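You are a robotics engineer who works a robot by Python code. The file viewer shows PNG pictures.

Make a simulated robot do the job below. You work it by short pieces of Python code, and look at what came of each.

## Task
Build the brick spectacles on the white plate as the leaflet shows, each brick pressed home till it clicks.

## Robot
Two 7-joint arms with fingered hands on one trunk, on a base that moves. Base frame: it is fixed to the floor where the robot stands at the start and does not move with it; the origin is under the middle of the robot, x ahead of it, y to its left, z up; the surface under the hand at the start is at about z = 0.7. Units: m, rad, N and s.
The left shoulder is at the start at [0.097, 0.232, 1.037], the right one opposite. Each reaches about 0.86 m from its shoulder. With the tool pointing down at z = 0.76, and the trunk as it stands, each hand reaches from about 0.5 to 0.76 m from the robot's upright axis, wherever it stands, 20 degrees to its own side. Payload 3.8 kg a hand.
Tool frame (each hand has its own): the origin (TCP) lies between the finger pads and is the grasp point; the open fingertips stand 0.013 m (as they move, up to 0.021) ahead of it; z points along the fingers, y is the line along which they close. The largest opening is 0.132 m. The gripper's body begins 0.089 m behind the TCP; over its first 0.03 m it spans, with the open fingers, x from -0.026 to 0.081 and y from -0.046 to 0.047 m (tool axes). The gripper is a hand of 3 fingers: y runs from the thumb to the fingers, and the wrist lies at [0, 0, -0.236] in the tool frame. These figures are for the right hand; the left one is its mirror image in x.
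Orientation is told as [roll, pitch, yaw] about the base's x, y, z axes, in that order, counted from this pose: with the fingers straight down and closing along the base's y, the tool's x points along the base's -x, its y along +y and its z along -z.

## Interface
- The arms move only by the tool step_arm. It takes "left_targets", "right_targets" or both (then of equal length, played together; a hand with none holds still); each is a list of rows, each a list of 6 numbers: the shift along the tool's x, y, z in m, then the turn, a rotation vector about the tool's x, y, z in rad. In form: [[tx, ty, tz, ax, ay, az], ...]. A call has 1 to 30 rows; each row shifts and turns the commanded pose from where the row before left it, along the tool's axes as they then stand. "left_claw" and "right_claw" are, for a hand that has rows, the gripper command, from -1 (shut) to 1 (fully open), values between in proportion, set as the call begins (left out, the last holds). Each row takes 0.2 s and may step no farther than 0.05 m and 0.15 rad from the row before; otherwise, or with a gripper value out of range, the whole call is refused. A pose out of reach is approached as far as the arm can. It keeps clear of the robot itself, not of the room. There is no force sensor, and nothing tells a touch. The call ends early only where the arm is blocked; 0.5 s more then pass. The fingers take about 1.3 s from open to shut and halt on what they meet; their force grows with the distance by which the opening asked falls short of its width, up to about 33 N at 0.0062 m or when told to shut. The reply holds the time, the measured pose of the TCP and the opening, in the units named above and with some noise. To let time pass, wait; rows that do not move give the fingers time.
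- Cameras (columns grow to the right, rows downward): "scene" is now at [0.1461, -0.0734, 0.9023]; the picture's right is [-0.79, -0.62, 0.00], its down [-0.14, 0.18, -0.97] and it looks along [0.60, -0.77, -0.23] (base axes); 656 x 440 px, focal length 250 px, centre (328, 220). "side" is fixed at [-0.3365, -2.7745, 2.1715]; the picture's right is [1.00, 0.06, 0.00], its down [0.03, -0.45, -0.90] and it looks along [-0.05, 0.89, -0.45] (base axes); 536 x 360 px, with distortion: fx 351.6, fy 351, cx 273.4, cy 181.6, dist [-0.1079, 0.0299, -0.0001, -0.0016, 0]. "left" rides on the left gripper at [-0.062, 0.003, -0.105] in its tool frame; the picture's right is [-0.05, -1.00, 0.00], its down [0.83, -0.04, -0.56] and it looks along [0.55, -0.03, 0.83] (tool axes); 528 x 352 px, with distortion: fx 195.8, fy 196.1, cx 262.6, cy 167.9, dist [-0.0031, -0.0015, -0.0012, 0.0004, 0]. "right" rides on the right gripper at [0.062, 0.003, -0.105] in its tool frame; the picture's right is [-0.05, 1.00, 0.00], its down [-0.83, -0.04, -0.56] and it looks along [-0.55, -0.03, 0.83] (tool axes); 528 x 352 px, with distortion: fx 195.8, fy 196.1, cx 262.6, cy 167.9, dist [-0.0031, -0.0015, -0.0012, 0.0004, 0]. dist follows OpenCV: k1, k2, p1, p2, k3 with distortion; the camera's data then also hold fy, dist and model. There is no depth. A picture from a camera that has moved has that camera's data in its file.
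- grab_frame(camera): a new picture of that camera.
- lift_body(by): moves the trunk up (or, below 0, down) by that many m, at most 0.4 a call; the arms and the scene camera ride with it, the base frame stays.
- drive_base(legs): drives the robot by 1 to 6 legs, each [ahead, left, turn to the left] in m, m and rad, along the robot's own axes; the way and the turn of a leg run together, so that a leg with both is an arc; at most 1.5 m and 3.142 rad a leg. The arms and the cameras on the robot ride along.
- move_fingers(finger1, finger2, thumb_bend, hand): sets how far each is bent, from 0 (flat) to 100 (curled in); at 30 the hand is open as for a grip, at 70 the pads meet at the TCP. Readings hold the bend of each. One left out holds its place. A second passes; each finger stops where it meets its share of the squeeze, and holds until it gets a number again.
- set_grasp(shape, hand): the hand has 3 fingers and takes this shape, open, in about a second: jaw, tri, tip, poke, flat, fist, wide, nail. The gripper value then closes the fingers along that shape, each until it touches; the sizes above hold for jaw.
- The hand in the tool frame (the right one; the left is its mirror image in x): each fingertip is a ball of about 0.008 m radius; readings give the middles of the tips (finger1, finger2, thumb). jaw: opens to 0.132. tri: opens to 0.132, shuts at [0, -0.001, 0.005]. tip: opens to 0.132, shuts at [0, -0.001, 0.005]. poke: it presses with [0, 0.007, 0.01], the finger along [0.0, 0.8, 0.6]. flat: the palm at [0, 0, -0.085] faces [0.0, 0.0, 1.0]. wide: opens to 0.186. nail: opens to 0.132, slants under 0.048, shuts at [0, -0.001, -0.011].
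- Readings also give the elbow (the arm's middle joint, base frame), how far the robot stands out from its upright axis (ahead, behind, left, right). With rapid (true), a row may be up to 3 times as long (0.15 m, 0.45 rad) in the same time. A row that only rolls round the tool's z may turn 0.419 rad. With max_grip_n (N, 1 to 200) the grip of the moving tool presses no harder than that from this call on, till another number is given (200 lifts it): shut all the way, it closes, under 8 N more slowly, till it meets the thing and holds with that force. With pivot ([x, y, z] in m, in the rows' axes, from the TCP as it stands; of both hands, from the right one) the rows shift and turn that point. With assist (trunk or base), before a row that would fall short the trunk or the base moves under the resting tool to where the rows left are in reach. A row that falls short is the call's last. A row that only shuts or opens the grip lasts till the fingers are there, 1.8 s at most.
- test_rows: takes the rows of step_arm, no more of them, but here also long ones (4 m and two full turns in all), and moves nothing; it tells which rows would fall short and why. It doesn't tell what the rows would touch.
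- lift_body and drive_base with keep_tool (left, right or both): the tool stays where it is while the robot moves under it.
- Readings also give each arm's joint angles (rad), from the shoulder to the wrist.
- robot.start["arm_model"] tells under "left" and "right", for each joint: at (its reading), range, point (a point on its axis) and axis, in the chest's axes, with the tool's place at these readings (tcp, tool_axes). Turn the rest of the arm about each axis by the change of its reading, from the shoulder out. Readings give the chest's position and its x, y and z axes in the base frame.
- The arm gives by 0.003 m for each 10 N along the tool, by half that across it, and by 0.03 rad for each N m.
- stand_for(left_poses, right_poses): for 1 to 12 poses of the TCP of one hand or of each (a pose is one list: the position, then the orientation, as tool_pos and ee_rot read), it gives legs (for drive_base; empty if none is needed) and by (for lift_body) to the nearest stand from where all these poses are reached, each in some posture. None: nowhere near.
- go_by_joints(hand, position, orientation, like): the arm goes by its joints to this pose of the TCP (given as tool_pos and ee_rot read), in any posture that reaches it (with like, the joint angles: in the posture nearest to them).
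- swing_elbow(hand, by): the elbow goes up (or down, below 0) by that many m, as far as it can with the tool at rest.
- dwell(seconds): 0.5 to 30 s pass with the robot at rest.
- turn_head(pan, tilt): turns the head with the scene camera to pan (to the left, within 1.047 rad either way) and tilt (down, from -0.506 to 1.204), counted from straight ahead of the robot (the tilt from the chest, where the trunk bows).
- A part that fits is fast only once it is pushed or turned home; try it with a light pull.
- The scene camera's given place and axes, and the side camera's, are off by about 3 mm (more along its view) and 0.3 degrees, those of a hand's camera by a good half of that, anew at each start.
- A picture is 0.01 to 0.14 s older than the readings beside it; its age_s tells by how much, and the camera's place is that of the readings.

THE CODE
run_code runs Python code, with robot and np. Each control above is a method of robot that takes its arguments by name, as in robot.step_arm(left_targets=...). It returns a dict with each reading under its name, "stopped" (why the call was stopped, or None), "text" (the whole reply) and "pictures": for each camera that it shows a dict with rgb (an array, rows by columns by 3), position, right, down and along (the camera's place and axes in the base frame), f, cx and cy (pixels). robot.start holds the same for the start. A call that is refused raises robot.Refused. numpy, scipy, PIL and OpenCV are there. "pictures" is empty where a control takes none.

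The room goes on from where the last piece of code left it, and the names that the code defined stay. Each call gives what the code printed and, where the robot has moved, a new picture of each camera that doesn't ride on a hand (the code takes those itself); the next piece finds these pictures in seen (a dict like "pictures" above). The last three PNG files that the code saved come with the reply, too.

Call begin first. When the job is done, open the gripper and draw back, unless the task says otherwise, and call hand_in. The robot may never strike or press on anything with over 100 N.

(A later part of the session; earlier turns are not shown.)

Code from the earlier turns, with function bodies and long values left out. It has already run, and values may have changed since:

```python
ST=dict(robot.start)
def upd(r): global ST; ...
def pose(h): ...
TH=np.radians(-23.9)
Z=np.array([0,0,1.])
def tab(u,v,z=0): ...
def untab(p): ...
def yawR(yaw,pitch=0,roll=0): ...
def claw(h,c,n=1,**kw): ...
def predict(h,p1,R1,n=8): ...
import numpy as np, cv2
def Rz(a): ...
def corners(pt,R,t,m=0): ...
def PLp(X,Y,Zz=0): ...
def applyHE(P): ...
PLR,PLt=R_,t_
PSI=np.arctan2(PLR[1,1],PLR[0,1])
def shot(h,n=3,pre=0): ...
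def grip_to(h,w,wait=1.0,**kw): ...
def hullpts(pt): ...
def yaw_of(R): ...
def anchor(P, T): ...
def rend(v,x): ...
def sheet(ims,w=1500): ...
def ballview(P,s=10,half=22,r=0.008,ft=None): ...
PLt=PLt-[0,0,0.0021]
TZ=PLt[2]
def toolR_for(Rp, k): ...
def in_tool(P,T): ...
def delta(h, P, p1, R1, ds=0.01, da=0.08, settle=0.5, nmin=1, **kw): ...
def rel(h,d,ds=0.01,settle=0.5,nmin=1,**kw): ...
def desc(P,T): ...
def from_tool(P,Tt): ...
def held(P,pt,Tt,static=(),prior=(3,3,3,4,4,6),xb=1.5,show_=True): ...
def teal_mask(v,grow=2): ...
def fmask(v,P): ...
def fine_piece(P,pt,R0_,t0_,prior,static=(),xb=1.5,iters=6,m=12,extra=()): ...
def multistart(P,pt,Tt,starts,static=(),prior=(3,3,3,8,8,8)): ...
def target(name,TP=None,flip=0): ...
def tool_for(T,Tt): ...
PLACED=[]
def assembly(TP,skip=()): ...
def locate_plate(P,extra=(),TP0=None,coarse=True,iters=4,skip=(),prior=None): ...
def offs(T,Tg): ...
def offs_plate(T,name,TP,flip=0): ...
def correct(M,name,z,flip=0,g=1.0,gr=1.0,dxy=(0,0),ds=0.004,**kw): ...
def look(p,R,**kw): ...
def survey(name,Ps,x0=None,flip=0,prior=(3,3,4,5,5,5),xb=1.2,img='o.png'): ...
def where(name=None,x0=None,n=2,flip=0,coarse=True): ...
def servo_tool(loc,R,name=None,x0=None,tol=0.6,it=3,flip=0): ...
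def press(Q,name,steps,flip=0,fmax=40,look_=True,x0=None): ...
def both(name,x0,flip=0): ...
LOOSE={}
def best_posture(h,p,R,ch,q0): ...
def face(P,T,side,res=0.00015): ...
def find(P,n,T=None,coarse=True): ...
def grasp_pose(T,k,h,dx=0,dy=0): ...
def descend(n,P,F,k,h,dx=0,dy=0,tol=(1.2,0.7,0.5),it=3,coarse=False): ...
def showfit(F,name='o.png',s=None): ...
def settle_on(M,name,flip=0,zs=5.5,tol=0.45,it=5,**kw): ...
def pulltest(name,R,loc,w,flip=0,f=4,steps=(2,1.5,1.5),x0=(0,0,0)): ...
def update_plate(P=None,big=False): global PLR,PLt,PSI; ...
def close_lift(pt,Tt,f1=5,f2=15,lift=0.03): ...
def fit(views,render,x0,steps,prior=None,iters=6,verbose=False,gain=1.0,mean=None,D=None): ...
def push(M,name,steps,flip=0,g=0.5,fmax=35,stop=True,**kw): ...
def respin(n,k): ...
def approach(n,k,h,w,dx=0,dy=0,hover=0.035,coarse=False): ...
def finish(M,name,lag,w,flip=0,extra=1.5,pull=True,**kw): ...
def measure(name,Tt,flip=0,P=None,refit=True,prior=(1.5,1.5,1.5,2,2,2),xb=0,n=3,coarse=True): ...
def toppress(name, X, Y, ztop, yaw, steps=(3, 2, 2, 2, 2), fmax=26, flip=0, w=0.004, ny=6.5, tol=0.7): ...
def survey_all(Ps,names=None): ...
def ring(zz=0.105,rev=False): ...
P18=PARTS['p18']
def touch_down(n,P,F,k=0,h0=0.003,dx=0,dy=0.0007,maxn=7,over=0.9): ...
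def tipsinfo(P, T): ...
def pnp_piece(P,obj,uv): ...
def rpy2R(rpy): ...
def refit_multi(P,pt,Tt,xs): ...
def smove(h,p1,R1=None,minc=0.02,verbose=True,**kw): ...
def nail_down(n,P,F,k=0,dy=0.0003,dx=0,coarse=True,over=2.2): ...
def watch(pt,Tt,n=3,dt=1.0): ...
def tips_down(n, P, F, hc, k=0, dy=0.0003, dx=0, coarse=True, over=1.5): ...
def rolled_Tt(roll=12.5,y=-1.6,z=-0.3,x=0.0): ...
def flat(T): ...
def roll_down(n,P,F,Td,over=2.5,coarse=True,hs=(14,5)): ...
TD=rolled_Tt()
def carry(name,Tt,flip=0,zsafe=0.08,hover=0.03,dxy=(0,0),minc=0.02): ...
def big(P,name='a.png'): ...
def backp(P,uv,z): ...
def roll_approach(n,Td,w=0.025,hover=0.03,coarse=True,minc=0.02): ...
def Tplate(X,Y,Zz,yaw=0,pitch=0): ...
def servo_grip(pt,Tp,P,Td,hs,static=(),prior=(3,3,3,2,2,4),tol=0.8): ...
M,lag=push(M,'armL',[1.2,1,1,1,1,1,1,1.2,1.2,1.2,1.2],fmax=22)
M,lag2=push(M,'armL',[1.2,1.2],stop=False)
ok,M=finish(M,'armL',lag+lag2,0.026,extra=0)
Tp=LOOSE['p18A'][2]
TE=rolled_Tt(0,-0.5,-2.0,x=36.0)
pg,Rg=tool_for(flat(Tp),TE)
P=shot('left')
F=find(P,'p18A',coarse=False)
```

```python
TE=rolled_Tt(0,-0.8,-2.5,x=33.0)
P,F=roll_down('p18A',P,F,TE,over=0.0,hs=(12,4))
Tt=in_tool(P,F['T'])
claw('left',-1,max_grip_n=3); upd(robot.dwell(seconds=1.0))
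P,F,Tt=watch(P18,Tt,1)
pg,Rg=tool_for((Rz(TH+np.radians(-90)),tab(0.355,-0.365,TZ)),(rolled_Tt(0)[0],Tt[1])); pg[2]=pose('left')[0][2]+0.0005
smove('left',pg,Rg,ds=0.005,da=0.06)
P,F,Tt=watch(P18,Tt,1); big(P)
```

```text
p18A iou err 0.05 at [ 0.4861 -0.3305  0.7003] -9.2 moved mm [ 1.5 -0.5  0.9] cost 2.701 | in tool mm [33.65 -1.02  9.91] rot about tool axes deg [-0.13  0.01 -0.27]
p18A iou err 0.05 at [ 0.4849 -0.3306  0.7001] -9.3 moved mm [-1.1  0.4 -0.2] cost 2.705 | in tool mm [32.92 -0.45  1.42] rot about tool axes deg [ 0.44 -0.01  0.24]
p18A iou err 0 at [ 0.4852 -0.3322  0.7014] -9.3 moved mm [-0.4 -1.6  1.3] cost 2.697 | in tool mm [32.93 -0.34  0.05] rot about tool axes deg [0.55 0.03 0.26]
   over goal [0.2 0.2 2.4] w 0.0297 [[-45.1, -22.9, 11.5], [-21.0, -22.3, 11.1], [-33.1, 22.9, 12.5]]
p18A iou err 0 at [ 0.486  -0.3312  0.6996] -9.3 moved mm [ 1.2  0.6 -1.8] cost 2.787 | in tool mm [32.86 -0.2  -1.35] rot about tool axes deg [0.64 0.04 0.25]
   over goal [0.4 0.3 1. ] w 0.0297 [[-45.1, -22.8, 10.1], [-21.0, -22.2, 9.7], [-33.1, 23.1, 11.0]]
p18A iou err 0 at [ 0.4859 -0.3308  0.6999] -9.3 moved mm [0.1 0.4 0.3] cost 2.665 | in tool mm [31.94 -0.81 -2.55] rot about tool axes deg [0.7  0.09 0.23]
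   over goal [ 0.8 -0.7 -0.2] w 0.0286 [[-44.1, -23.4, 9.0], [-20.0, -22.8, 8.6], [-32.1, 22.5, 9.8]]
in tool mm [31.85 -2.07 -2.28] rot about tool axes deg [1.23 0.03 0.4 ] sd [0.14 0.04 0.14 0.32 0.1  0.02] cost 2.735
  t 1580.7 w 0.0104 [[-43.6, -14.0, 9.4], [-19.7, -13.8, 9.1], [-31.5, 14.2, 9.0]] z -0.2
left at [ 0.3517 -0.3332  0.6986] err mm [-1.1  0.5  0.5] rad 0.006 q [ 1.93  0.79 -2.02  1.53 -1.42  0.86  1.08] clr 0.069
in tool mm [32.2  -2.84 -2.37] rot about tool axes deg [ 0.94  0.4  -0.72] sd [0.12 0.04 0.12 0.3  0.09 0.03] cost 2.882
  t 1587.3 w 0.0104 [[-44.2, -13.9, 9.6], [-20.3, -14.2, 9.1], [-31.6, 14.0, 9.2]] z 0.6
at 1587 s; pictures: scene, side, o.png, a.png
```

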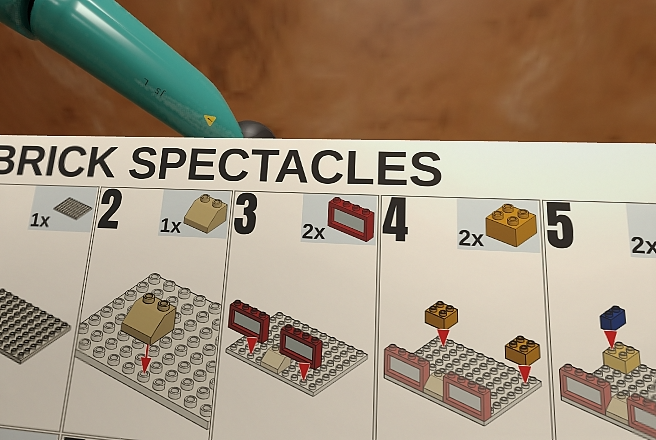

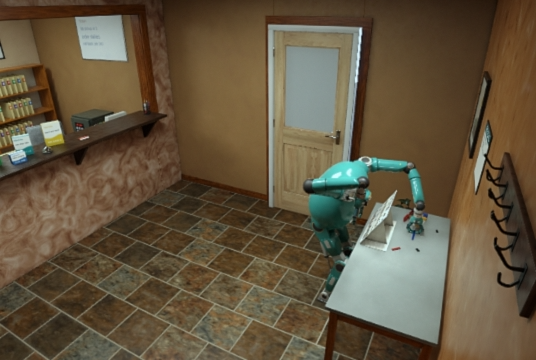

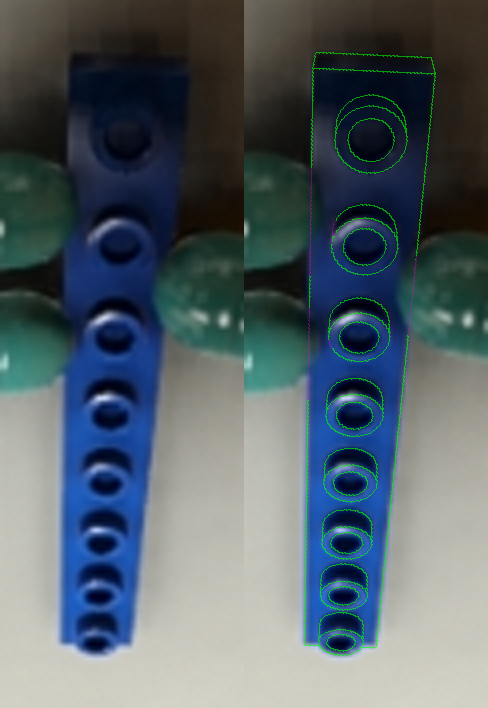

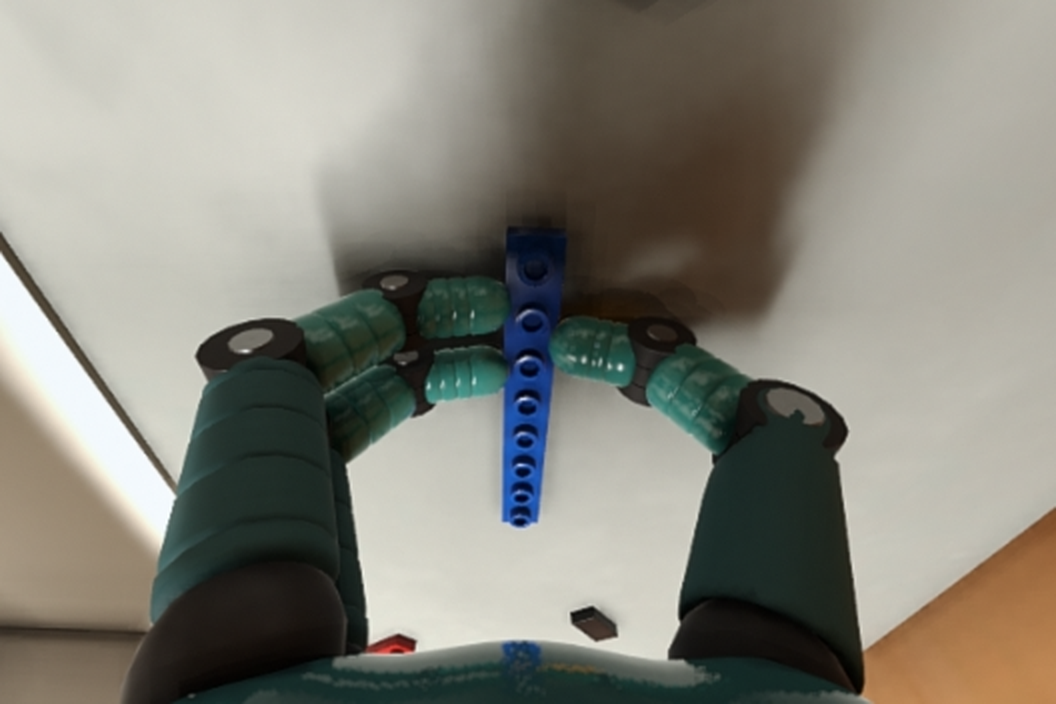

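```python
LOOSE['p18A']=('p18',LOOSE['p18A'][1],(Rz(yaw_of(F['T'][0])),np.r_[F['T'][1][:2],TZ]))
grip_to('left',0.026,wait=1.0); rel('left',[0,0,0.014],ds=0.007)
P=shot('left'); F=find(P,'p18A',coarse=True)
TU=rolled_Tt(-1.5,-1.5,-3.2)
P,F=roll_down('p18A',P,F,TU,over=2.5,hs=(12,4))
Tt=in_tool(P,F['T'])
claw('left',-1,max_grip_n=4); claw('left',-1,max_grip_n=15); upd(robot.dwell(seconds=1.0))
P,F,Tt=watch(P18,Tt,2,0.5)
rel('left',[0,0,0.008],ds=0.004,settle=0)
P,F,Tt=watch(P18,Tt,4,1.0)
```

```text
p18A iou err 0.04 at [ 0.3545 -0.365   0.6997] -89.3 moved mm [-0.   0.4 -0.5] cost 2.899 | in tool mm [31.81 -2.96 10.33] rot about tool axes deg [ 0.23  0.28 -0.67]
p18A iou err 0.14 at [ 0.3523 -0.365   0.6989] -89.3 moved mm [-1.9  0.9 -0.8] cost 2.925 | in tool mm [ 0.12 -1.51  9.07] rot about tool axes deg [ 1.82  0.43 -0.25]
p18A iou err 0.12 at [ 0.3532 -0.366   0.6985] -89.3 moved mm [ 0.4 -1.3 -0.4] cost 2.842 | in tool mm [-0.01 -1.53  1.69] rot about tool axes deg [1.87 0.4  0.2 ]
p18A iou err 0 at [ 0.3529 -0.366   0.6987] -89.3 moved mm [-0.3  0.1  0.2] cost 2.882 | in tool mm [-0.   -1.5  -1.33] rot about tool axes deg [2.09 0.46 0.21]
   over goal [ 0.  -0.   1.9] w 0.0266 [[-11.9, -22.2, 10.2], [12.7, -21.6, 9.3], [-1.3, 21.1, 9.9]]
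p18A iou err 0 at [ 0.3546 -0.3665  0.6996] -89.3 moved mm [ 1.4 -1.2  0.9] cost 2.911 | in tool mm [ 0.03 -1.29 -2.05] rot about tool axes deg [2.17 0.51 0.24]
   over goal [ 0.2 -0.1  1.2] w 0.0268 [[-12.0, -22.0, 9.5], [12.6, -21.4, 8.6], [-1.3, 21.3, 9.2]]
p18A iou err 0 at [ 0.3536 -0.3661  0.6995] -89.2 moved mm [-0.7  0.8 -0.1] cost 2.832 | in tool mm [-0.02 -0.64 -2.57] rot about tool axes deg [2.13 0.48 0.33]
   over goal [ 0.8 -0.4  0.6] w 0.0265 [[-11.9, -21.4, 8.9], [12.1, -20.8, 9.4], [-1.3, 21.9, 8.6]]
in tool mm [-0.32 -2.25 -3.12] rot about tool axes deg [ 2.73  0.46 -0.54] sd [0.05 0.05 0.08 0.34 0.07 0.02] cost 2.88
  t 1610.9 w 0.0101 [[-12.1, -13.3, 8.6], [12.4, -13.3, 8.5], [1.1, 13.2, 8.7]] z -1.2
in tool mm [-0.31 -2.3  -3.09] rot about tool axes deg [ 3.    0.48 -0.52] sd [0.05 0.05 0.08 0.32 0.07 0.02] cost 2.91
  t 1612.4 w 0.0101 [[-12.1, -13.4, 8.7], [12.4, -13.3, 8.6], [1.1, 13.2, 8.6]] z -1.2
in tool mm [-0.48 -2.19 -1.43] rot about tool axes deg [-4.16  0.65 -0.33] sd [0.04 0.05 0.08 0.37 0.08 0.03] cost 2.673
  t 1614.4 w 0.0077 [[-11.4, -13.5, 8.9], [12.6, -14.2, 8.5], [0.4, 12.7, 11.4]] z 4.4
in tool mm [-0.46 -2.19 -1.4 ] rot about tool axes deg [-4.1   0.68 -0.31] sd [0.04 0.05 0.07 0.33 0.07 0.03] cost 2.727
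  t 1616.5 w 0.0077 [[-11.4, -13.5, 9.0], [12.6, -14.2, 8.6], [0.4, 12.7, 11.4]] z 4.2
in tool mm [-0.44 -2.18 -1.38] rot about tool axes deg [-3.7   0.69 -0.32] sd [0.04 0.05 0.08 0.34 0.08 0.03] cost 2.692
  t 1618.5 w 0.0077 [[-11.4, -13.4, 9.1], [12.6, -14.1, 8.7], [0.3, 12.8, 11.4]] z 4.2
in tool mm [-0.41 -2.02 -1.26] rot about tool axes deg [-1.61  0.66 -0.31] sd [0.05 0.04 0.08 0.33 0.09 0.02] cost 2.672
  t 1620.5 w 0.0076 [[-11.4, -12.9, 9.7], [12.5, -13.7, 9.3], [0.3, 13.4, 11.0]] z 4.1
at 1620 s; pictures: scene, side, o.png
```

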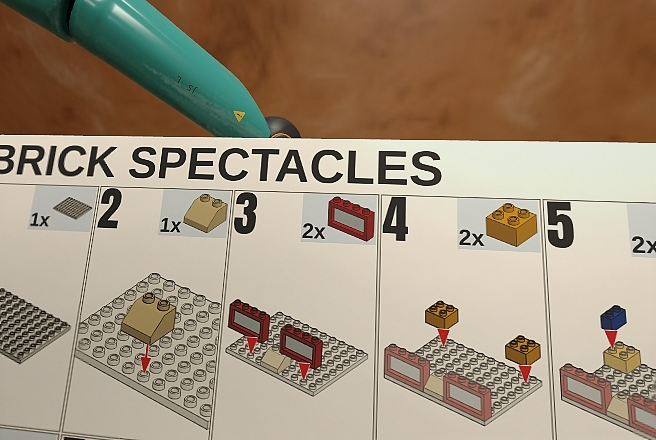

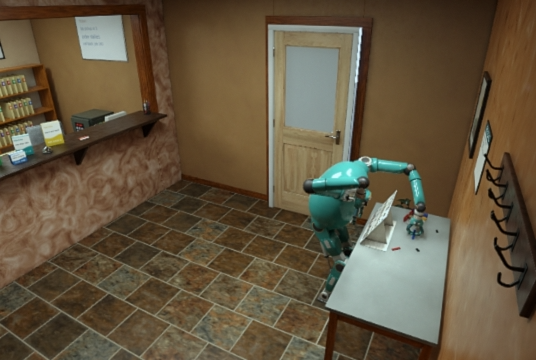

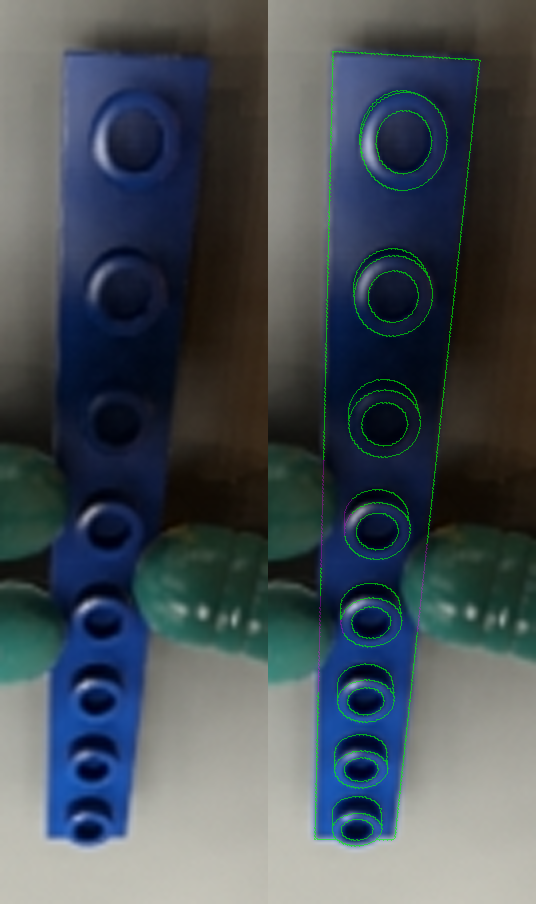

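```python
P,F,Tt=watch(P18,Tt,3,2.0)
if F['T'][1][2]-TZ>0.002:
    pg,Rg=tool_for(Tplate(152,16,4.5),Tt)
    smove('left',pg,Rg,ds=0.008,da=0.06,minc=0.015)
    P,F,Tt=watch(P18,Tt,2); print(np.round([PLR.T@(c-PLt)*1000 for c in corners(P18,*F['T'])[::2]],1))
```

```text
in tool mm [-0.42 -2.   -1.26] rot about tool axes deg [-0.97  0.61 -0.33] sd [0.05 0.05 0.08 0.37 0.08 0.02] cost 2.727
  t 1621.5 w 0.0076 [[-11.4, -12.8, 9.8], [12.5, -13.5, 9.5], [0.3, 13.5, 10.9]] z 4.1
in tool mm [-0.43 -2.   -1.26] rot about tool axes deg [-0.94  0.6  -0.33] sd [0.05 0.05 0.08 0.36 0.08 0.02] cost 2.815
  t 1624.5 w 0.0076 [[-11.4, -12.8, 9.9], [12.5, -13.5, 9.5], [0.3, 13.5, 10.9]] z 4.1
in tool mm [-0.42 -2.01 -1.25] rot about tool axes deg [-0.93  0.61 -0.33] sd [0.05 0.05 0.08 0.36 0.08 0.02] cost 2.818
  t 1627.5 w 0.0076 [[-11.4, -12.8, 9.9], [12.5, -13.5, 9.5], [0.3, 13.5, 10.9]] z 4.1
left at [ 0.3064 -0.3095  0.7035] err mm [-1.6 -1.3  0.1] rad 0.006 q [ 2.    0.91 -2.12  1.78 -1.58  0.78  0.97] clr 0.026
in tool mm [-0.55 -1.76 -0.81] rot about tool axes deg [ 6.51  0.3  -0.44] sd [0.08 0.05 0.13 0.36 0.1  0.03] cost 2.491
  t 1631.3 w 0.0076 [[-11.3, -12.4, 11.4], [12.7, -13.2, 10.7], [0.4, 15.0, 11.1]] z 4.0
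in tool mm [-0.56 -1.87 -0.84] rot about tool axes deg [ 6.38  0.71 -0.43] sd [0.06 0.05 0.1  0.34 0.08 0.03] cost 2.556
  t 1633.4 w 0.0077 [[-11.2, -12.5, 11.5], [12.4, -11.8, 10.9], [0.5, 14.8, 11.1]] z 4.1
[[ 90.2   7.5   2.5]
 [ 90.1  22.8   4.6]
 [217.7   8.2   3.6]
 [217.6  23.6   5.6]]
at 1633 s; pictures: scene, side, o.png
```

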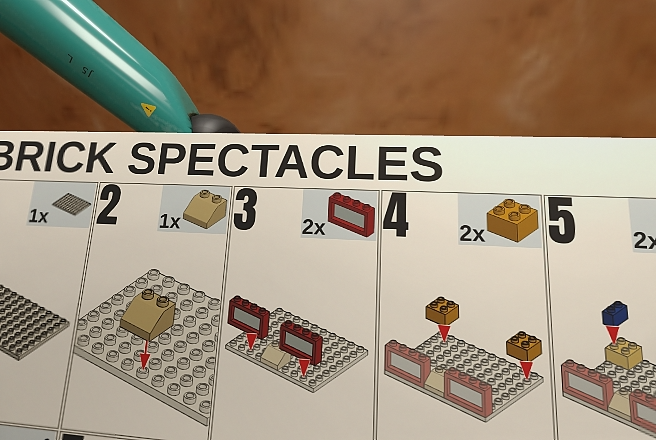

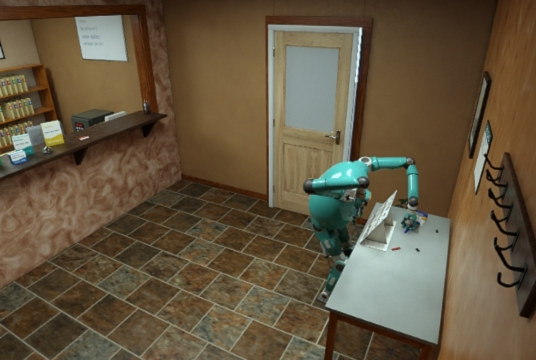

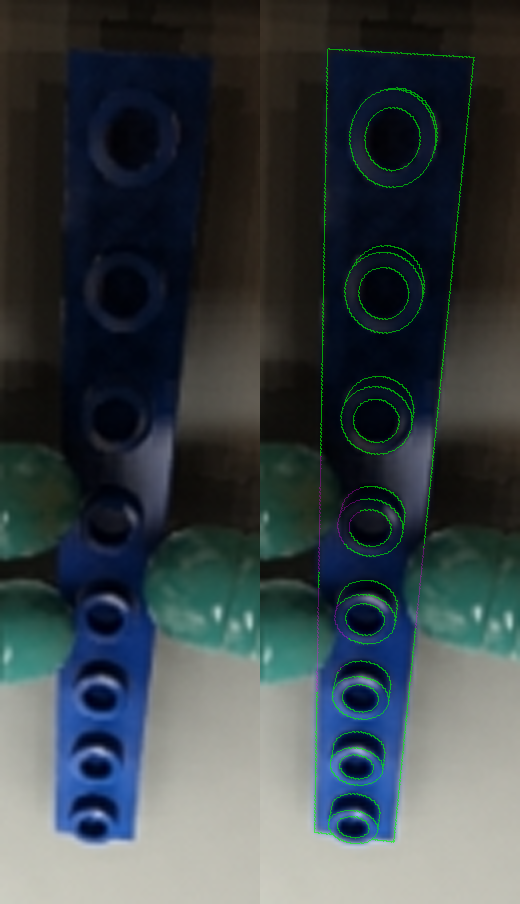

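```python
def hopsub(pt,Tt,poses,minc=0.015):
    for T_,ds in poses:
        pg,Rg=tool_for(T_,Tt); smove('left',pg,Rg,ds=ds,da=0.04,minc=minc,verbose=False)
    P,F,Tt=watch(pt,Tt,1); print(np.round([PLR.T@(c-PLt)*1000 for c in corners(pt,*F['T'])[::2]],1)); return P,F,Tt
P,F,Tt=hopsub(P18,Tt,[(Tplate(152,16,11.5,pitch=5.6),0.003),(Tplate(112,16,11.0,pitch=5.6),0.006)])
```

```text
in tool mm [-0.4  -2.25 -0.25] rot about tool axes deg [ 5.    0.75 -0.46] sd [0.04 0.05 0.08 0.39 0.08 0.02] cost 3.026
  t 1638.4 w 0.0076 [[-11.9, -12.7, 11.1], [12.2, -12.4, 11.2], [0.8, 14.1, 11.4]] z 8.1
[[ 49.7   9.1  14.8]
 [ 49.7  24.6  14.4]
 [176.6   8.9   1.9]
 [176.6  24.4   1.5]]
at 1638 s; pictures: scene, side, o.png
```

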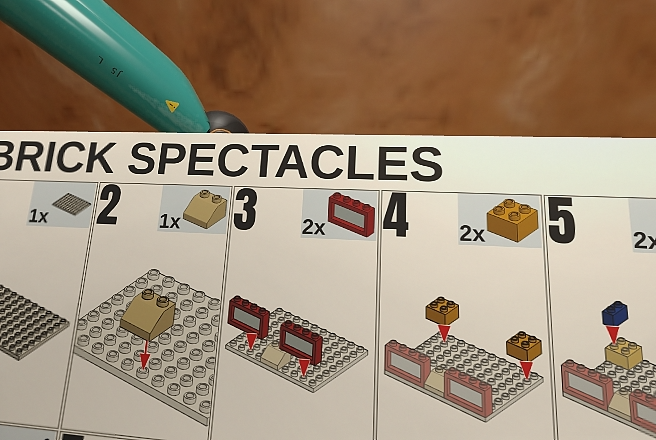

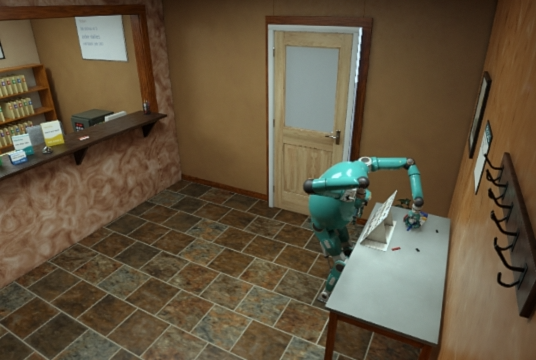

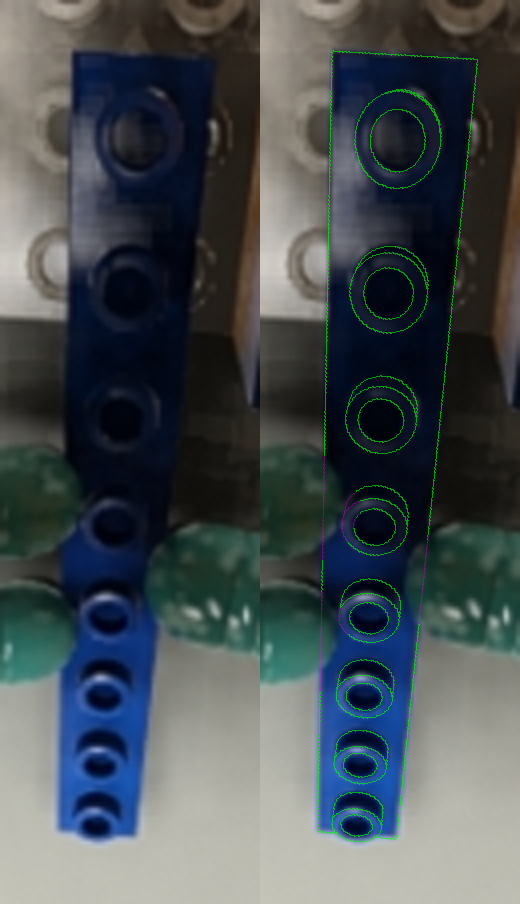

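```python
rel('left',-0.0015*Z-0.0007*PLR[:,1],ds=0.001)
P,F,Tt=watch(P18,Tt,1); Tp=F['T']
grip_to('left',0.024,wait=1.0); rel('left',[0,0,0.02],ds=0.005)
smove('left',PLp(0.115,0.04,0.075),yawR(PSI+np.pi/2),ds=0.015,verbose=False)
upd(robot.set_grasp(shape='jaw',hand='left')); grip_to('left',0.027,wait=1.5)
TJ=rolled_Tt(-1.8,-0.8,9.2,x=1.0)
pg,Rg=tool_for(Tp,TJ); smove('left',pg+0.025*Z,Rg,ds=0.012,minc=0.015)
P=shot('left'); F=held(P,P18,in_tool(P,Tp),static=assembly((PLR,PLt))); Tp=F['T']; print(np.round([PLR.T@(c-PLt)*1000 for c in corners(P18,*Tp)[::2]],1))
```

```text
in tool mm [-0.4  -2.24 -0.25] rot about tool axes deg [ 4.97  0.75 -0.46] sd [0.04 0.05 0.08 0.39 0.08 0.02] cost 3.045
  t 1640.3 w 0.0076 [[-11.9, -12.7, 11.1], [12.2, -12.4, 11.2], [0.8, 14.1, 11.4]] z 7.9
left at [ 0.3202 -0.2702  0.7425] err mm [-0.5  0.3  0.1] rad 0.004 q [ 2.07  0.95 -2.12  1.74 -1.46  0.94  0.84] clr 0.046
in tool mm [ 2.39 -3.02 36.14] rot about tool axes deg [4.03 0.13 0.06] sd [0.11 0.05 0.2  0.37 0.15 0.02] cost 3.068
[[ 48.1   9.3  12.2]
 [ 48.2  24.8  12.4]
 [175.    8.8  -0.3]
 [175.1  24.4  -0. ]]
at 1654 s; pictures: scene, side, o.png
```

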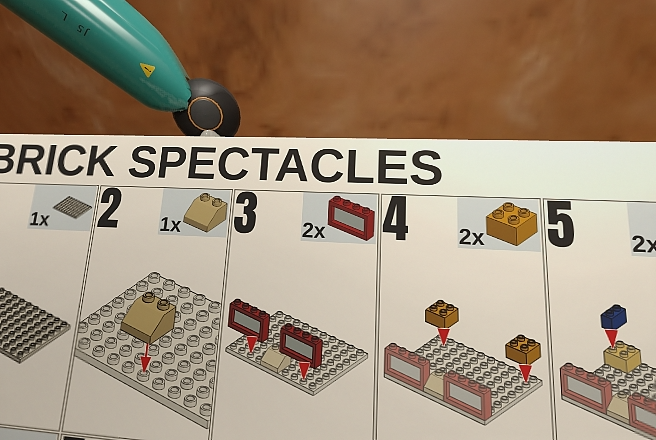

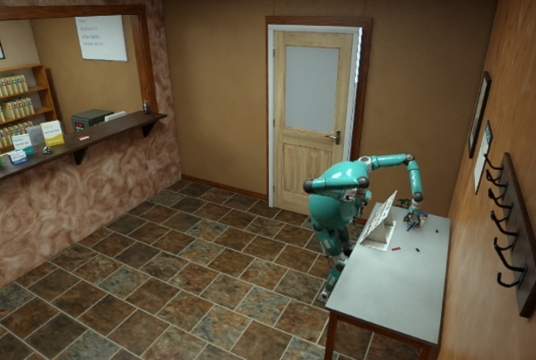

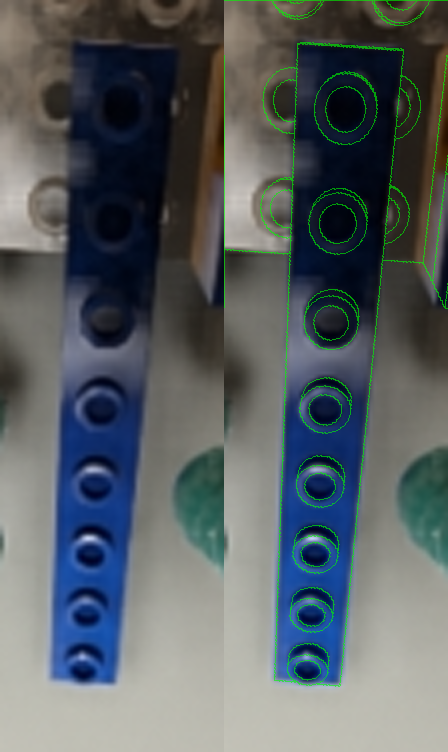

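```python
def jaw_on_prop(pt,Tp,P,Td,static=(),prior=(3,3,3,2,2,4),want=4.6):
    P,F,Tp=servo_grip(pt,Tp,P,Td,(10,2.5),static=static,prior=prior)
    for i in range(4):
        p,R=tool_for(Tp,Td); e=p-P['tp']; dz=e[2]; e[2]=0
        rel('left',0.4*e+max(dz,-0.0015)*Z); P=shot('left'); F=held(P,pt,in_tool(P,Tp),static=static,prior=prior); Tp=F['T']; print(tipsinfo(P,Tp).tolist())
        if F['Tt'][1][2]<Td[1][2]+0.0005: break
    return P,F,Tp
P,F,Tp=jaw_on_prop(P18,Tp,P,TJ)
Tt=F['Tt']
if Tt[1][2]<0.0102:
    claw('left',-1,max_grip_n=6); claw('left',-1,max_grip_n=15); upd(robot.dwell(seconds=0.7))
    P,F,Tt=watch(P18,Tt,1)
    rel('left',[0,0,0.008],ds=0.004,settle=0)
    P,F,Tt=watch(P18,Tt,2,1.5)
```

```text
in tool mm [ 1.46 -1.72 18.77] rot about tool axes deg [ 2.39 -0.15  0.19] sd [0.09 0.04 0.15 0.33 0.12 0.02] cost 2.825
   h 10 err [ 0.8 -0.1  0.4] [[-13.1, -22.3, 15.3], [9.9, -22.8, 15.2], [-1.4, 22.3, 13.7]]
in tool mm [ 1.65  0.08 12.13] rot about tool axes deg [ 1.62  0.16 -0.25] sd [0.09 0.04 0.13 0.32 0.11 0.02] cost 2.825
   h 2.5 err [-0.9  0.3 -0.5] [[-13.4, -20.8, 8.4], [9.6, -21.4, 8.1], [-1.3, 23.7, 7.3]]
in tool mm [ 0.99 -0.83 10.96] rot about tool axes deg [1.74 0.12 0.23] sd [0.08 0.05 0.13 0.36 0.11 0.02] cost 2.73
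   h 2.5 err [0.2 0.1 0.7] [[-12.6, -21.9, 7.3], [10.4, -22.3, 7.0], [-0.9, 22.8, 6.1]]
in tool mm [ 0.48 -1.67  9.48] rot about tool axes deg [1.54 0.01 0.24] sd [0.07 0.04 0.11 0.37 0.1  0.02] cost 2.706
[[-12.1, -22.8, 5.7], [10.9, -23.2, 5.5], [-0.4, 21.9, 4.7]]
in tool mm [ 0.52 -0.76  8.77] rot about tool axes deg [ 2.6  -0.25  1.26] sd [0.09 0.06 0.14 0.4  0.1  0.02] cost 2.788
  t 1668.8 w 0.0118 [[-12.6, -14.2, 4.5], [11.8, -12.9, 3.8], [-0.8, 12.9, 4.6]] z 6.3
in tool mm [ 0.49 -0.76  8.73] rot about tool axes deg [ 2.55 -0.26  1.27] sd [0.07 0.06 0.11 0.37 0.08 0.03] cost 3.062
  t 1670.6 w 0.0118 [[-12.6, -14.2, 4.4], [11.8, -12.9, 3.8], [-0.8, 12.9, 4.6]] z 15.3
in tool mm [ 0.49 -0.76  8.73] rot about tool axes deg [ 2.55 -0.27  1.27] sd [0.07 0.06 0.11 0.39 0.09 0.03] cost 3.045
  t 1673.2 w 0.0118 [[-12.6, -14.2, 4.4], [11.8, -12.9, 3.8], [-0.8, 12.9, 4.6]] z 15.2
at 1673 s; pictures: scene, side, o.png
```

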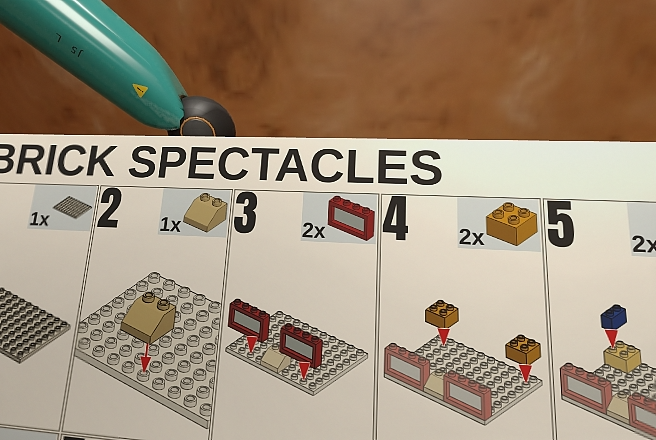

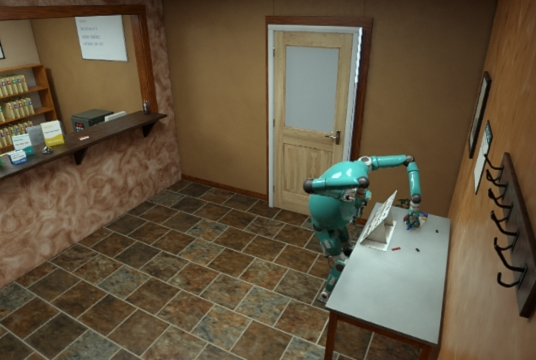

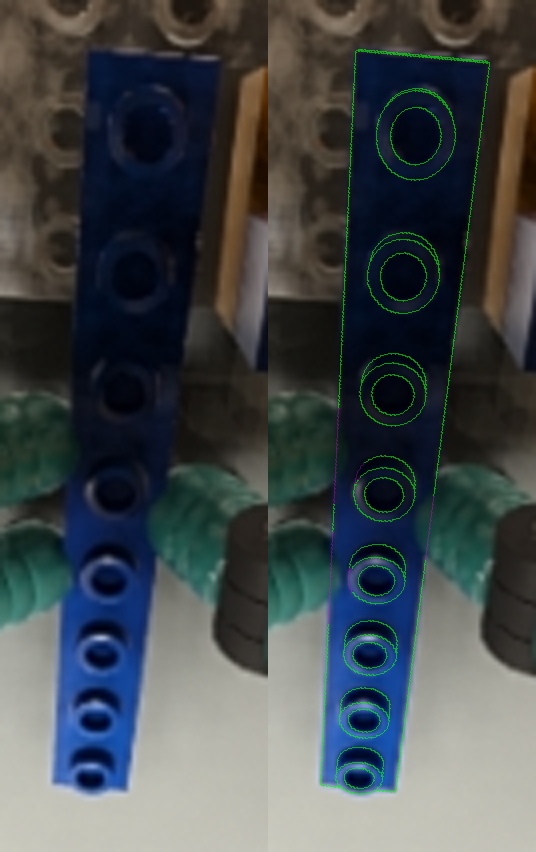

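```python
rel('left',[0,0,0.07],ds=0.012)
P,F,Tt=watch(P18,Tt,1)
assert P['w']>0.009
claw('left',-1,max_grip_n=25)
carry('armR',Tt,zsafe=0.078,hover=0.02)
M=measure('armR',Tt); assert M['P']['w']>0.009 and np.abs(M['d'][:2]).max()<6
correct(M,'armR',10,gr=0.7); M=measure('armR',M['Tt'])
M=settle_on(M,'armR',zs=6.0,tol=0.35,it=6); showfit(M['F']); big(M['P']); print(tipsinfo(M['P'],M['T']).tolist())
```

```text
in tool mm [ 0.65 -0.82  9.12] rot about tool axes deg [2.96 0.06 1.26] sd [0.06 0.05 0.11 0.37 0.09 0.03] cost 3.142
  t 1676.2 w 0.0118 [[-12.7, -14.2, 5.0], [11.6, -13.0, 4.2], [-0.9, 12.9, 4.9]] z 83.4
left at [ 0.3151 -0.2273  0.7887] err mm [-1.4  0.1  1.4] rad 0.008 q [ 2.15  1.2  -2.17  1.83 -1.31  0.86  2.16] clr 0.049
left at [ 0.3171 -0.2278  0.7749] err mm [ 0.2 -1.1  0.7] rad 0.005 q [ 2.12  1.18 -2.18  1.82 -1.33  0.83  2.18] clr 0.047
off XYZ [-0.4   2.25 21.69] rot [ 0.22  0.59 -0.29] | plate [ 0.9 -1.5 -0.2] [ 0.   -0.05  0.2 ] 2.972 | in tool mm [ 0.31 -0.74  8.32] rot about tool axes deg [3.4  0.08 1.51] 3.181
off XYZ [ 0.36 -0.36  8.41] rot [ 0.22 -0.08 -0.28] | plate [ 0.7 -2.2  0.6] [-0.01 -0.05  0.07] 2.897 | in tool mm [ 0.5  -0.76  8.62] rot about tool axes deg [3.42 0.3  1.48] 3.116
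off XYZ [0.05 0.49 6.34] rot [ 0.21 -0.09  0.19] | plate [-0.6 -2.   0.7] [-0.13  0.06  0.11] 2.935 | in tool mm [ 0.49 -0.75  8.63] rot about tool axes deg [3.41 0.33 1.48] 3.137
off XYZ [-0.89  0.09  6.34] rot [ 0.23 -0.11  0.18] | plate [ 0.1 -1.9  0.2] [-0.14  0.05  0.11] 2.913 | in tool mm [ 0.5  -0.74  8.62] rot about tool axes deg [3.38 0.33 1.48] 3.092
off XYZ [0.04 0.52 6.36] rot [ 0.22 -0.13  0.19] | plate [ 0.4 -0.8 -0. ] [-0.13  0.07  0.11] 2.921 | in tool mm [ 0.49 -0.75  8.62] rot about tool axes deg [3.38 0.33 1.47] 3.12
off XYZ [-1.12 -0.4   5.12] rot [-0.62 -0.7  -0.59] | plate [ 0.1 -0.9 -0.4] [-0.16  0.04  0.09] 2.903 | in tool mm [ 0.47 -1.22  8.77] rot about tool axes deg [ 2.34 -0.37  1.74] 3.066
off XYZ [-0.14 -0.1   6.28] rot [-0.81 -0.85 -0.07] | plate [ 0.4 -1.8  0.9] [-0.13 -0.02  0.11] 2.909 | in tool mm [ 0.4  -1.18  8.64] rot about tool axes deg [ 2.19 -0.54  1.71] 3.04
[[-11.7, -12.8, 3.4], [12.0, -12.6, 4.0], [-1.2, 13.1, 4.2]]
at 1701 s; pictures: scene, side, o.png, a.png
```

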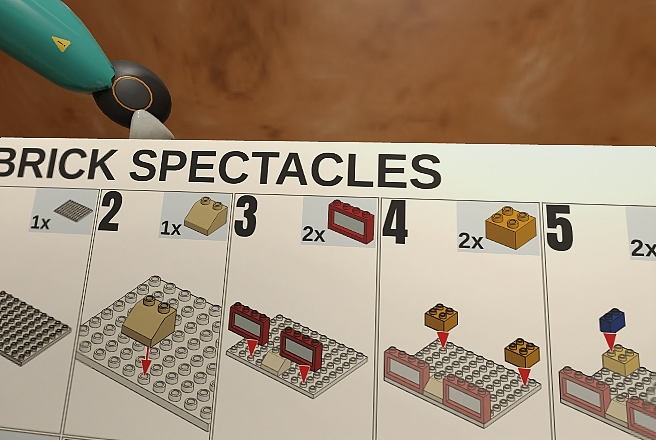

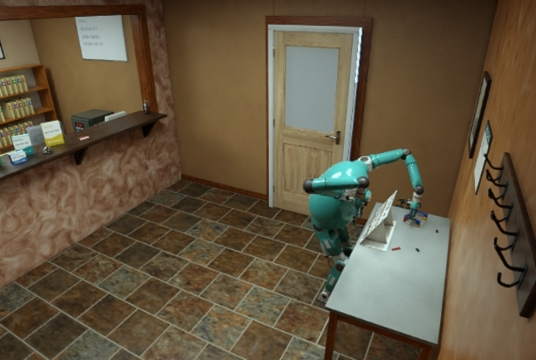

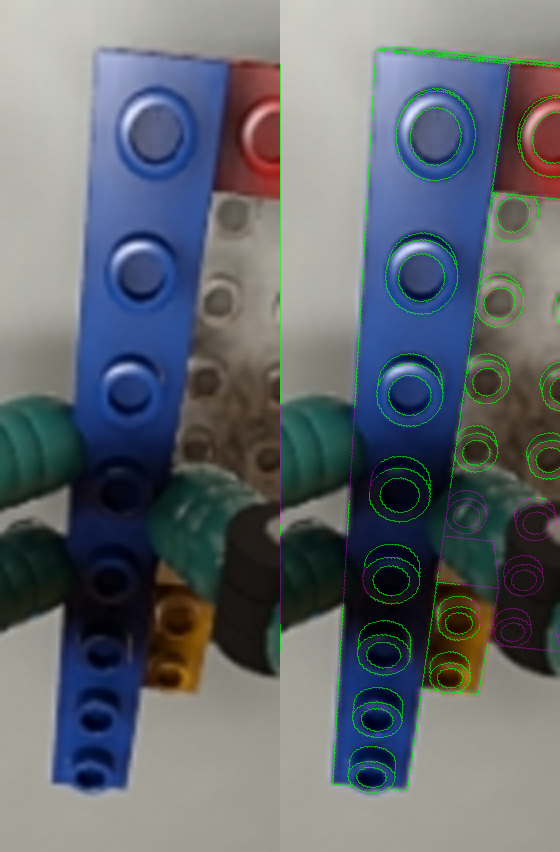

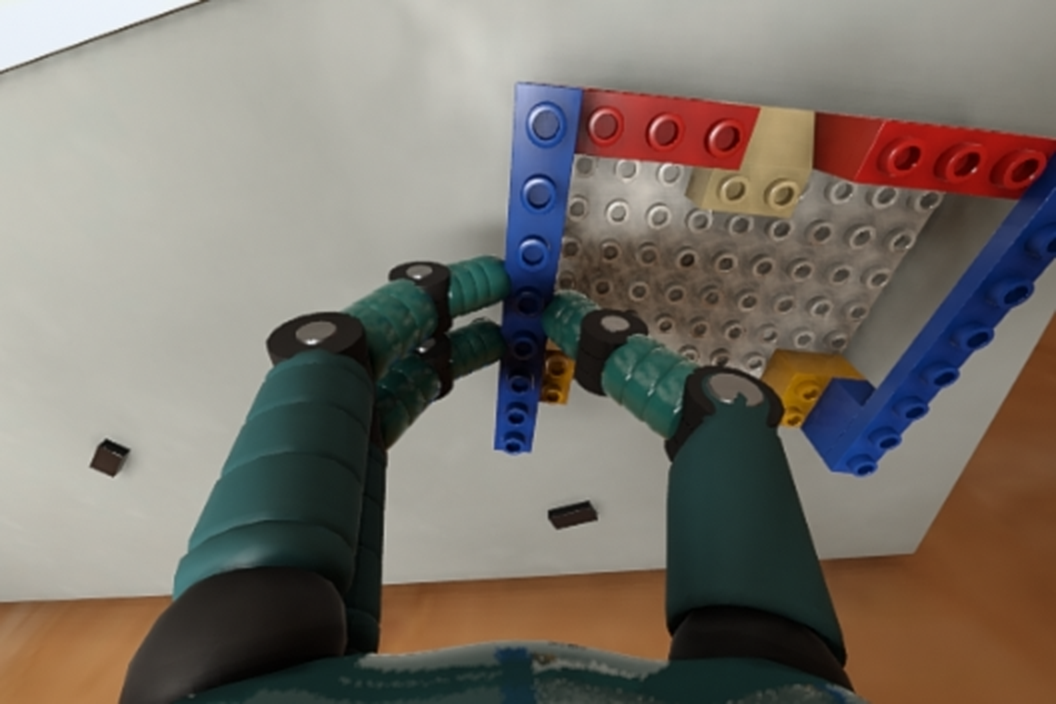

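```python
M,lag=push(M,'armR',[1.2,1,1,1,1,1,1,1.2,1.2,1.2,1.2,1.2],fmax=22); showfit(M['F']); print(tipsinfo(M['P'],M['T']).tolist())
```

```text
off XYZ [ 0.14 -0.4   4.95] rot [-0.75 -0.66  0.1 ] | plate [-0.3 -1.5  1. ] [-0.13 -0.01  0.1 ] 2.928 | in tool mm [ 0.42 -1.07  8.62] rot about tool axes deg [ 2.38 -0.47  1.55] 3.0
    cmd 1.2 tool moved [ 0.17 -0.32 -1.37] F~ -0.6 ft z [5.6 5.2 3.9]
off XYZ [ 0.65 -0.27  4.62] rot [-0.72 -0.29  0.32] | plate [ 1.  -1.8  0. ] [-0.08  0.06  0.1 ] 2.95 | in tool mm [ 0.37 -0.98  8.46] rot about tool axes deg [ 2.77 -0.44  1.33] 3.085
    cmd 2.2 tool moved [ 0.58 -0.15 -1.85] F~ 1.2 ft z [5.6 5.2 3.9]
off XYZ [ 0.59 -0.16  3.71] rot [ 0.04 -0.1   0.48] | plate [ 0.5 -1.6  0.2] [ 0.01 -0.05  0.15] 2.915 | in tool mm [ 0.44 -0.99  8.43] rot about tool axes deg [2.94 0.3  1.2 ] 3.084
    cmd 3.2 tool moved [ 0.55 -0.11 -2.79] F~ 1.4 ft z [5.6 5.2 3.9]
off XYZ [-0.08  0.23  2.92] rot [ 0.38 -0.23 -0.11] | plate [ 1.2 -2.3 -1.4] [ 0.01 -0.05  0.1 ] 2.88 | in tool mm [ 0.56 -0.85  8.4 ] rot about tool axes deg [2.82 0.63 1.78] 3.053
    cmd 4.2 tool moved [-0.25  0.15 -3.62] F~ 1.9 ft z [5.6 5.2 3.9]
off XYZ [-0.01  0.22  2.67] rot [ 0.43 -0.3  -0.12] | plate [ 0.7 -2.5 -0.6] [-0.01 -0.06  0.1 ] 2.944 | in tool mm [ 0.47 -0.83  8.05] rot about tool axes deg [2.73 0.65 1.8 ] 3.132
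    cmd 5.2 tool moved [-0.19  0.23 -4.22] F~ 3.3 ft z [5.6 5.2 3. ]
off XYZ [-0.01  0.23  2.61] rot [ 0.46 -0.32 -0.12] | plate [ 0.7 -2.5 -0.7] [-0.01 -0.05  0.11] 2.905 | in tool mm [ 0.5  -0.82  8.1 ] rot about tool axes deg [2.72 0.68 1.79] 3.101
    cmd 6.2 tool moved [-0.2   0.22 -4.24] F~ 6.5 ft z [5.6 5.2 3. ]
off XYZ [-0.01  0.2   2.06] rot [ 0.93 -0.39 -0.13] | plate [ 1.2 -3.  -1. ] [-0.06 -0.01  0.15] 2.963 | in tool mm [ 0.5  -0.6   7.81] rot about tool axes deg [2.69 1.1  1.77] 3.177
    cmd 7.2 tool moved [-0.41  0.16 -5.09] F~ 7.0 ft z [5.6 4.6 3. ]
off XYZ [-0.05  0.26  1.36] rot [ 1.54 -0.09 -0.13] | plate [ 0.9 -3.4  0.7] [0.02 0.05 0.09] 2.978 | in tool mm [ 0.55 -0.56  7.77] rot about tool axes deg [2.98 1.68 1.79] 3.213
    cmd 8.4 tool moved [-0.5   0.16 -5.82] F~ 8.6 ft z [5.6 4.6 3. ]
off XYZ [0.   0.31 1.13] rot [ 1.77  0.1  -0.12] | plate [ 0.9 -3.3  0.5] [-0.01 -0.01  0.09] 2.941 | in tool mm [ 0.53 -0.69  7.64] rot about tool axes deg [3.1  1.94 1.78] 3.181
    cmd 9.6 tool moved [-0.29  0.24 -6.18] F~ 11.4 ft z [5.6 4.6 3. ]
off XYZ [-0.01  0.3   1.06] rot [ 1.64  0.29 -0.11] | plate [ 0.5 -1.8  0.1] [ 0.04 -0.    0.1 ] 2.882 | in tool mm [ 0.49 -0.71  7.4 ] rot about tool axes deg [3.31 1.81 1.76] 3.117
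    cmd 10.799999999999999 tool moved [-0.27  0.28 -6.49] F~ 14.4 ft z [5.6 4.6 3. ]
off XYZ [-0.01  0.26 -0.43] rot [ 0.34  0.4  -0.1 ] | plate [ 0.9 -1.9 -0.4] [ 0.04 -0.04  0.07] 2.973 | in tool mm [ 0.4  -0.75  7.21] rot about tool axes deg [3.4  0.56 1.74] 3.156
    cmd 11.999999999999998 tool moved [-0.23  0.34 -8.17] F~ 12.8 ft z [5.6 4.6 3. ]
[[-11.6, -12.4, 2.5], [12.1, -12.6, 3.3], [-1.3, 13.5, 3.4]]
at 1724 s; pictures: scene, side, o.png
```

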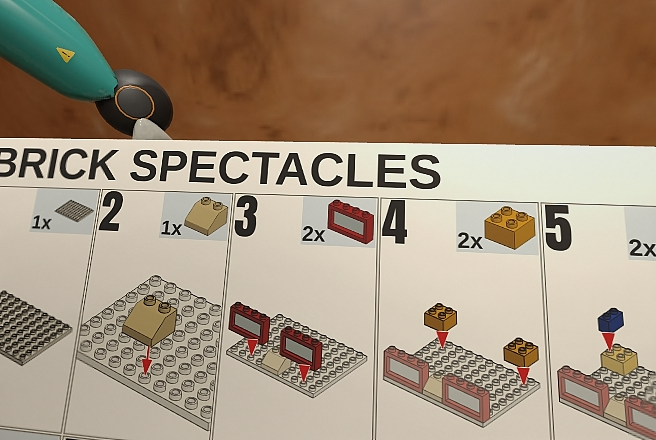

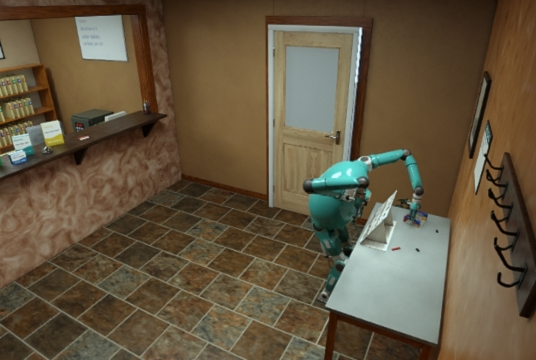

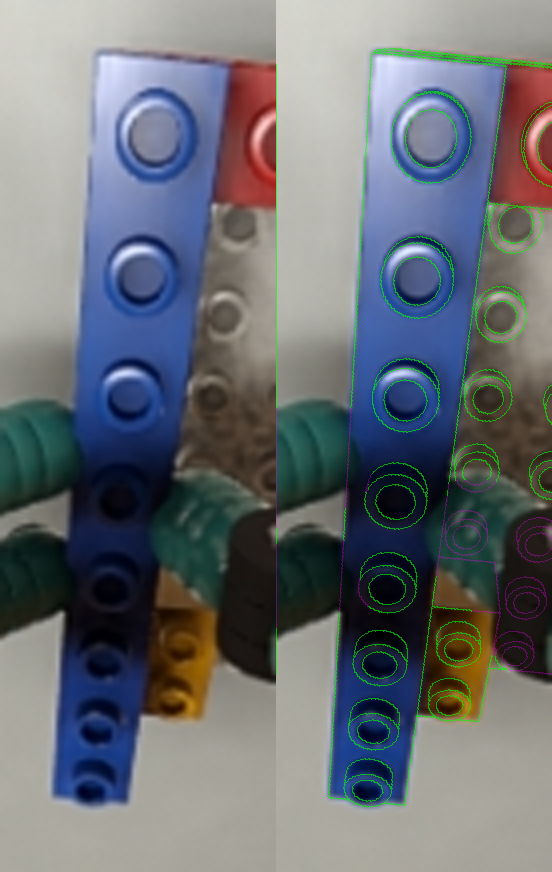

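```python
M,lag2=push(M,'armR',[1.2,1.2],stop=False)
ok,M=finish(M,'armR',lag+lag2,0.026,extra=0)
if ok:
    PLACED.append('armR'); rel('left',[0,0,0.02],ds=0.01); FP=update_plate()
    grip_to('left',0.06,wait=0.5); Ps=ring(zz=0.115); out=survey_all(Ps,['armL','armR','winL','winR','bluL','bluR'])
    big(Ps[0],'a.png'); big(Ps[2],'b.png')
```

```text
off XYZ [ 0.02  0.23 -0.47] rot [ 0.33  0.19 -0.09] | plate [ 1.4 -2.  -0.3] [0.04 0.06 0.19] 2.949 | in tool mm [ 0.35 -0.82  6.92] rot about tool axes deg [3.17 0.51 1.73] 3.131
    cmd 1.2 tool moved [ 0.12  0.01 -0.33] F~ 2.9 ft z [5.6 4.6 3. ]
off XYZ [ 0.02  0.29 -0.54] rot [ 0.32  0.25 -0.09] | plate [ 1.5 -2.2 -0.4] [-0.07  0.    0.19] 2.949 | in tool mm [ 0.5  -0.82  6.76] rot about tool axes deg [3.29 0.38 1.73] 3.138
    cmd 2.4 tool moved [ 0.13 -0.09 -0.55] F~ 6.2 ft z [5.6 4.6 3. ]
off XYZ [-0.07  0.27 -0.49] rot [ 0.41  0.53 -0.08] | plate [ 1.4 -1.3  0.3] [-0.02 -0.13 -0.06] 2.941 | in tool mm [ 0.55 -1.24  9.19] rot about tool axes deg [3.44 0.69 1.92] 3.141
    pull 2 plate tilt 0.13
off XYZ [-0.05  0.25 -0.41] rot [ 0.35  0.29 -0.08] | plate [ 1.2 -3.3  0.5] [-0.03 -0.4  -0.05] 2.902 | in tool mm [ 0.52 -1.24  9.14] rot about tool axes deg [2.93 0.62 1.91] 3.103
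    pull 3.5 plate tilt 0.4
off XYZ [-0.08  0.25 -0.4 ] rot [ 0.36  0.35 -0.08] | plate [ 1.1 -2.3  2.5] [-0.09 -0.74 -0.01] 2.894 | in tool mm [ 0.51 -1.25  8.96] rot about tool axes deg [2.62 0.61 1.9 ] 3.068
    pull 5.0 plate tilt 0.75
FAST
plate moved [ 1.6 -1.9  1.3] [-0.05  0.11 -0.03] cost 3.026
armL off XYZ [-0.05  0.04 -0.07] rot [0.02 0.25 0.03] sd [0.02 0.03 0.05 0.25 0.06 0.02] 2.891
     views 3
armR off XYZ [ 0.25  0.06 -0.2 ] rot [0.15 0.12 0.1 ] sd [0.03 0.06 0.07 0.32 0.08 0.05] 3.252
     views 2
winL off XYZ [-0.2   0.02 -0.02] rot [ 0.08  0.31 -0.02] sd [0.14 0.05 0.08 0.09 0.2  0.08] 2.964
     views 3
winR off XYZ [ 0.05  0.19 -0.08] rot [ 0.1  -0.04  0.35] sd [0.08 0.06 0.06 0.1  0.14 0.09] 3.432
     views 2
bluL off XYZ [ 0.16 -0.18  0.47] rot [-1.39 -2.34  0.26] sd [0.09 0.09 0.24 0.37 0.7  0.35] 3.259
     views 3
bluR off XYZ [ 0.46  0.02 -0.  ] rot [0.41 0.02 0.15] sd [0.07 0.07 0.26 0.47 0.4  0.28] 3.432
     views 4
at 1763 s; pictures: scene, side, a.png, b.png
```

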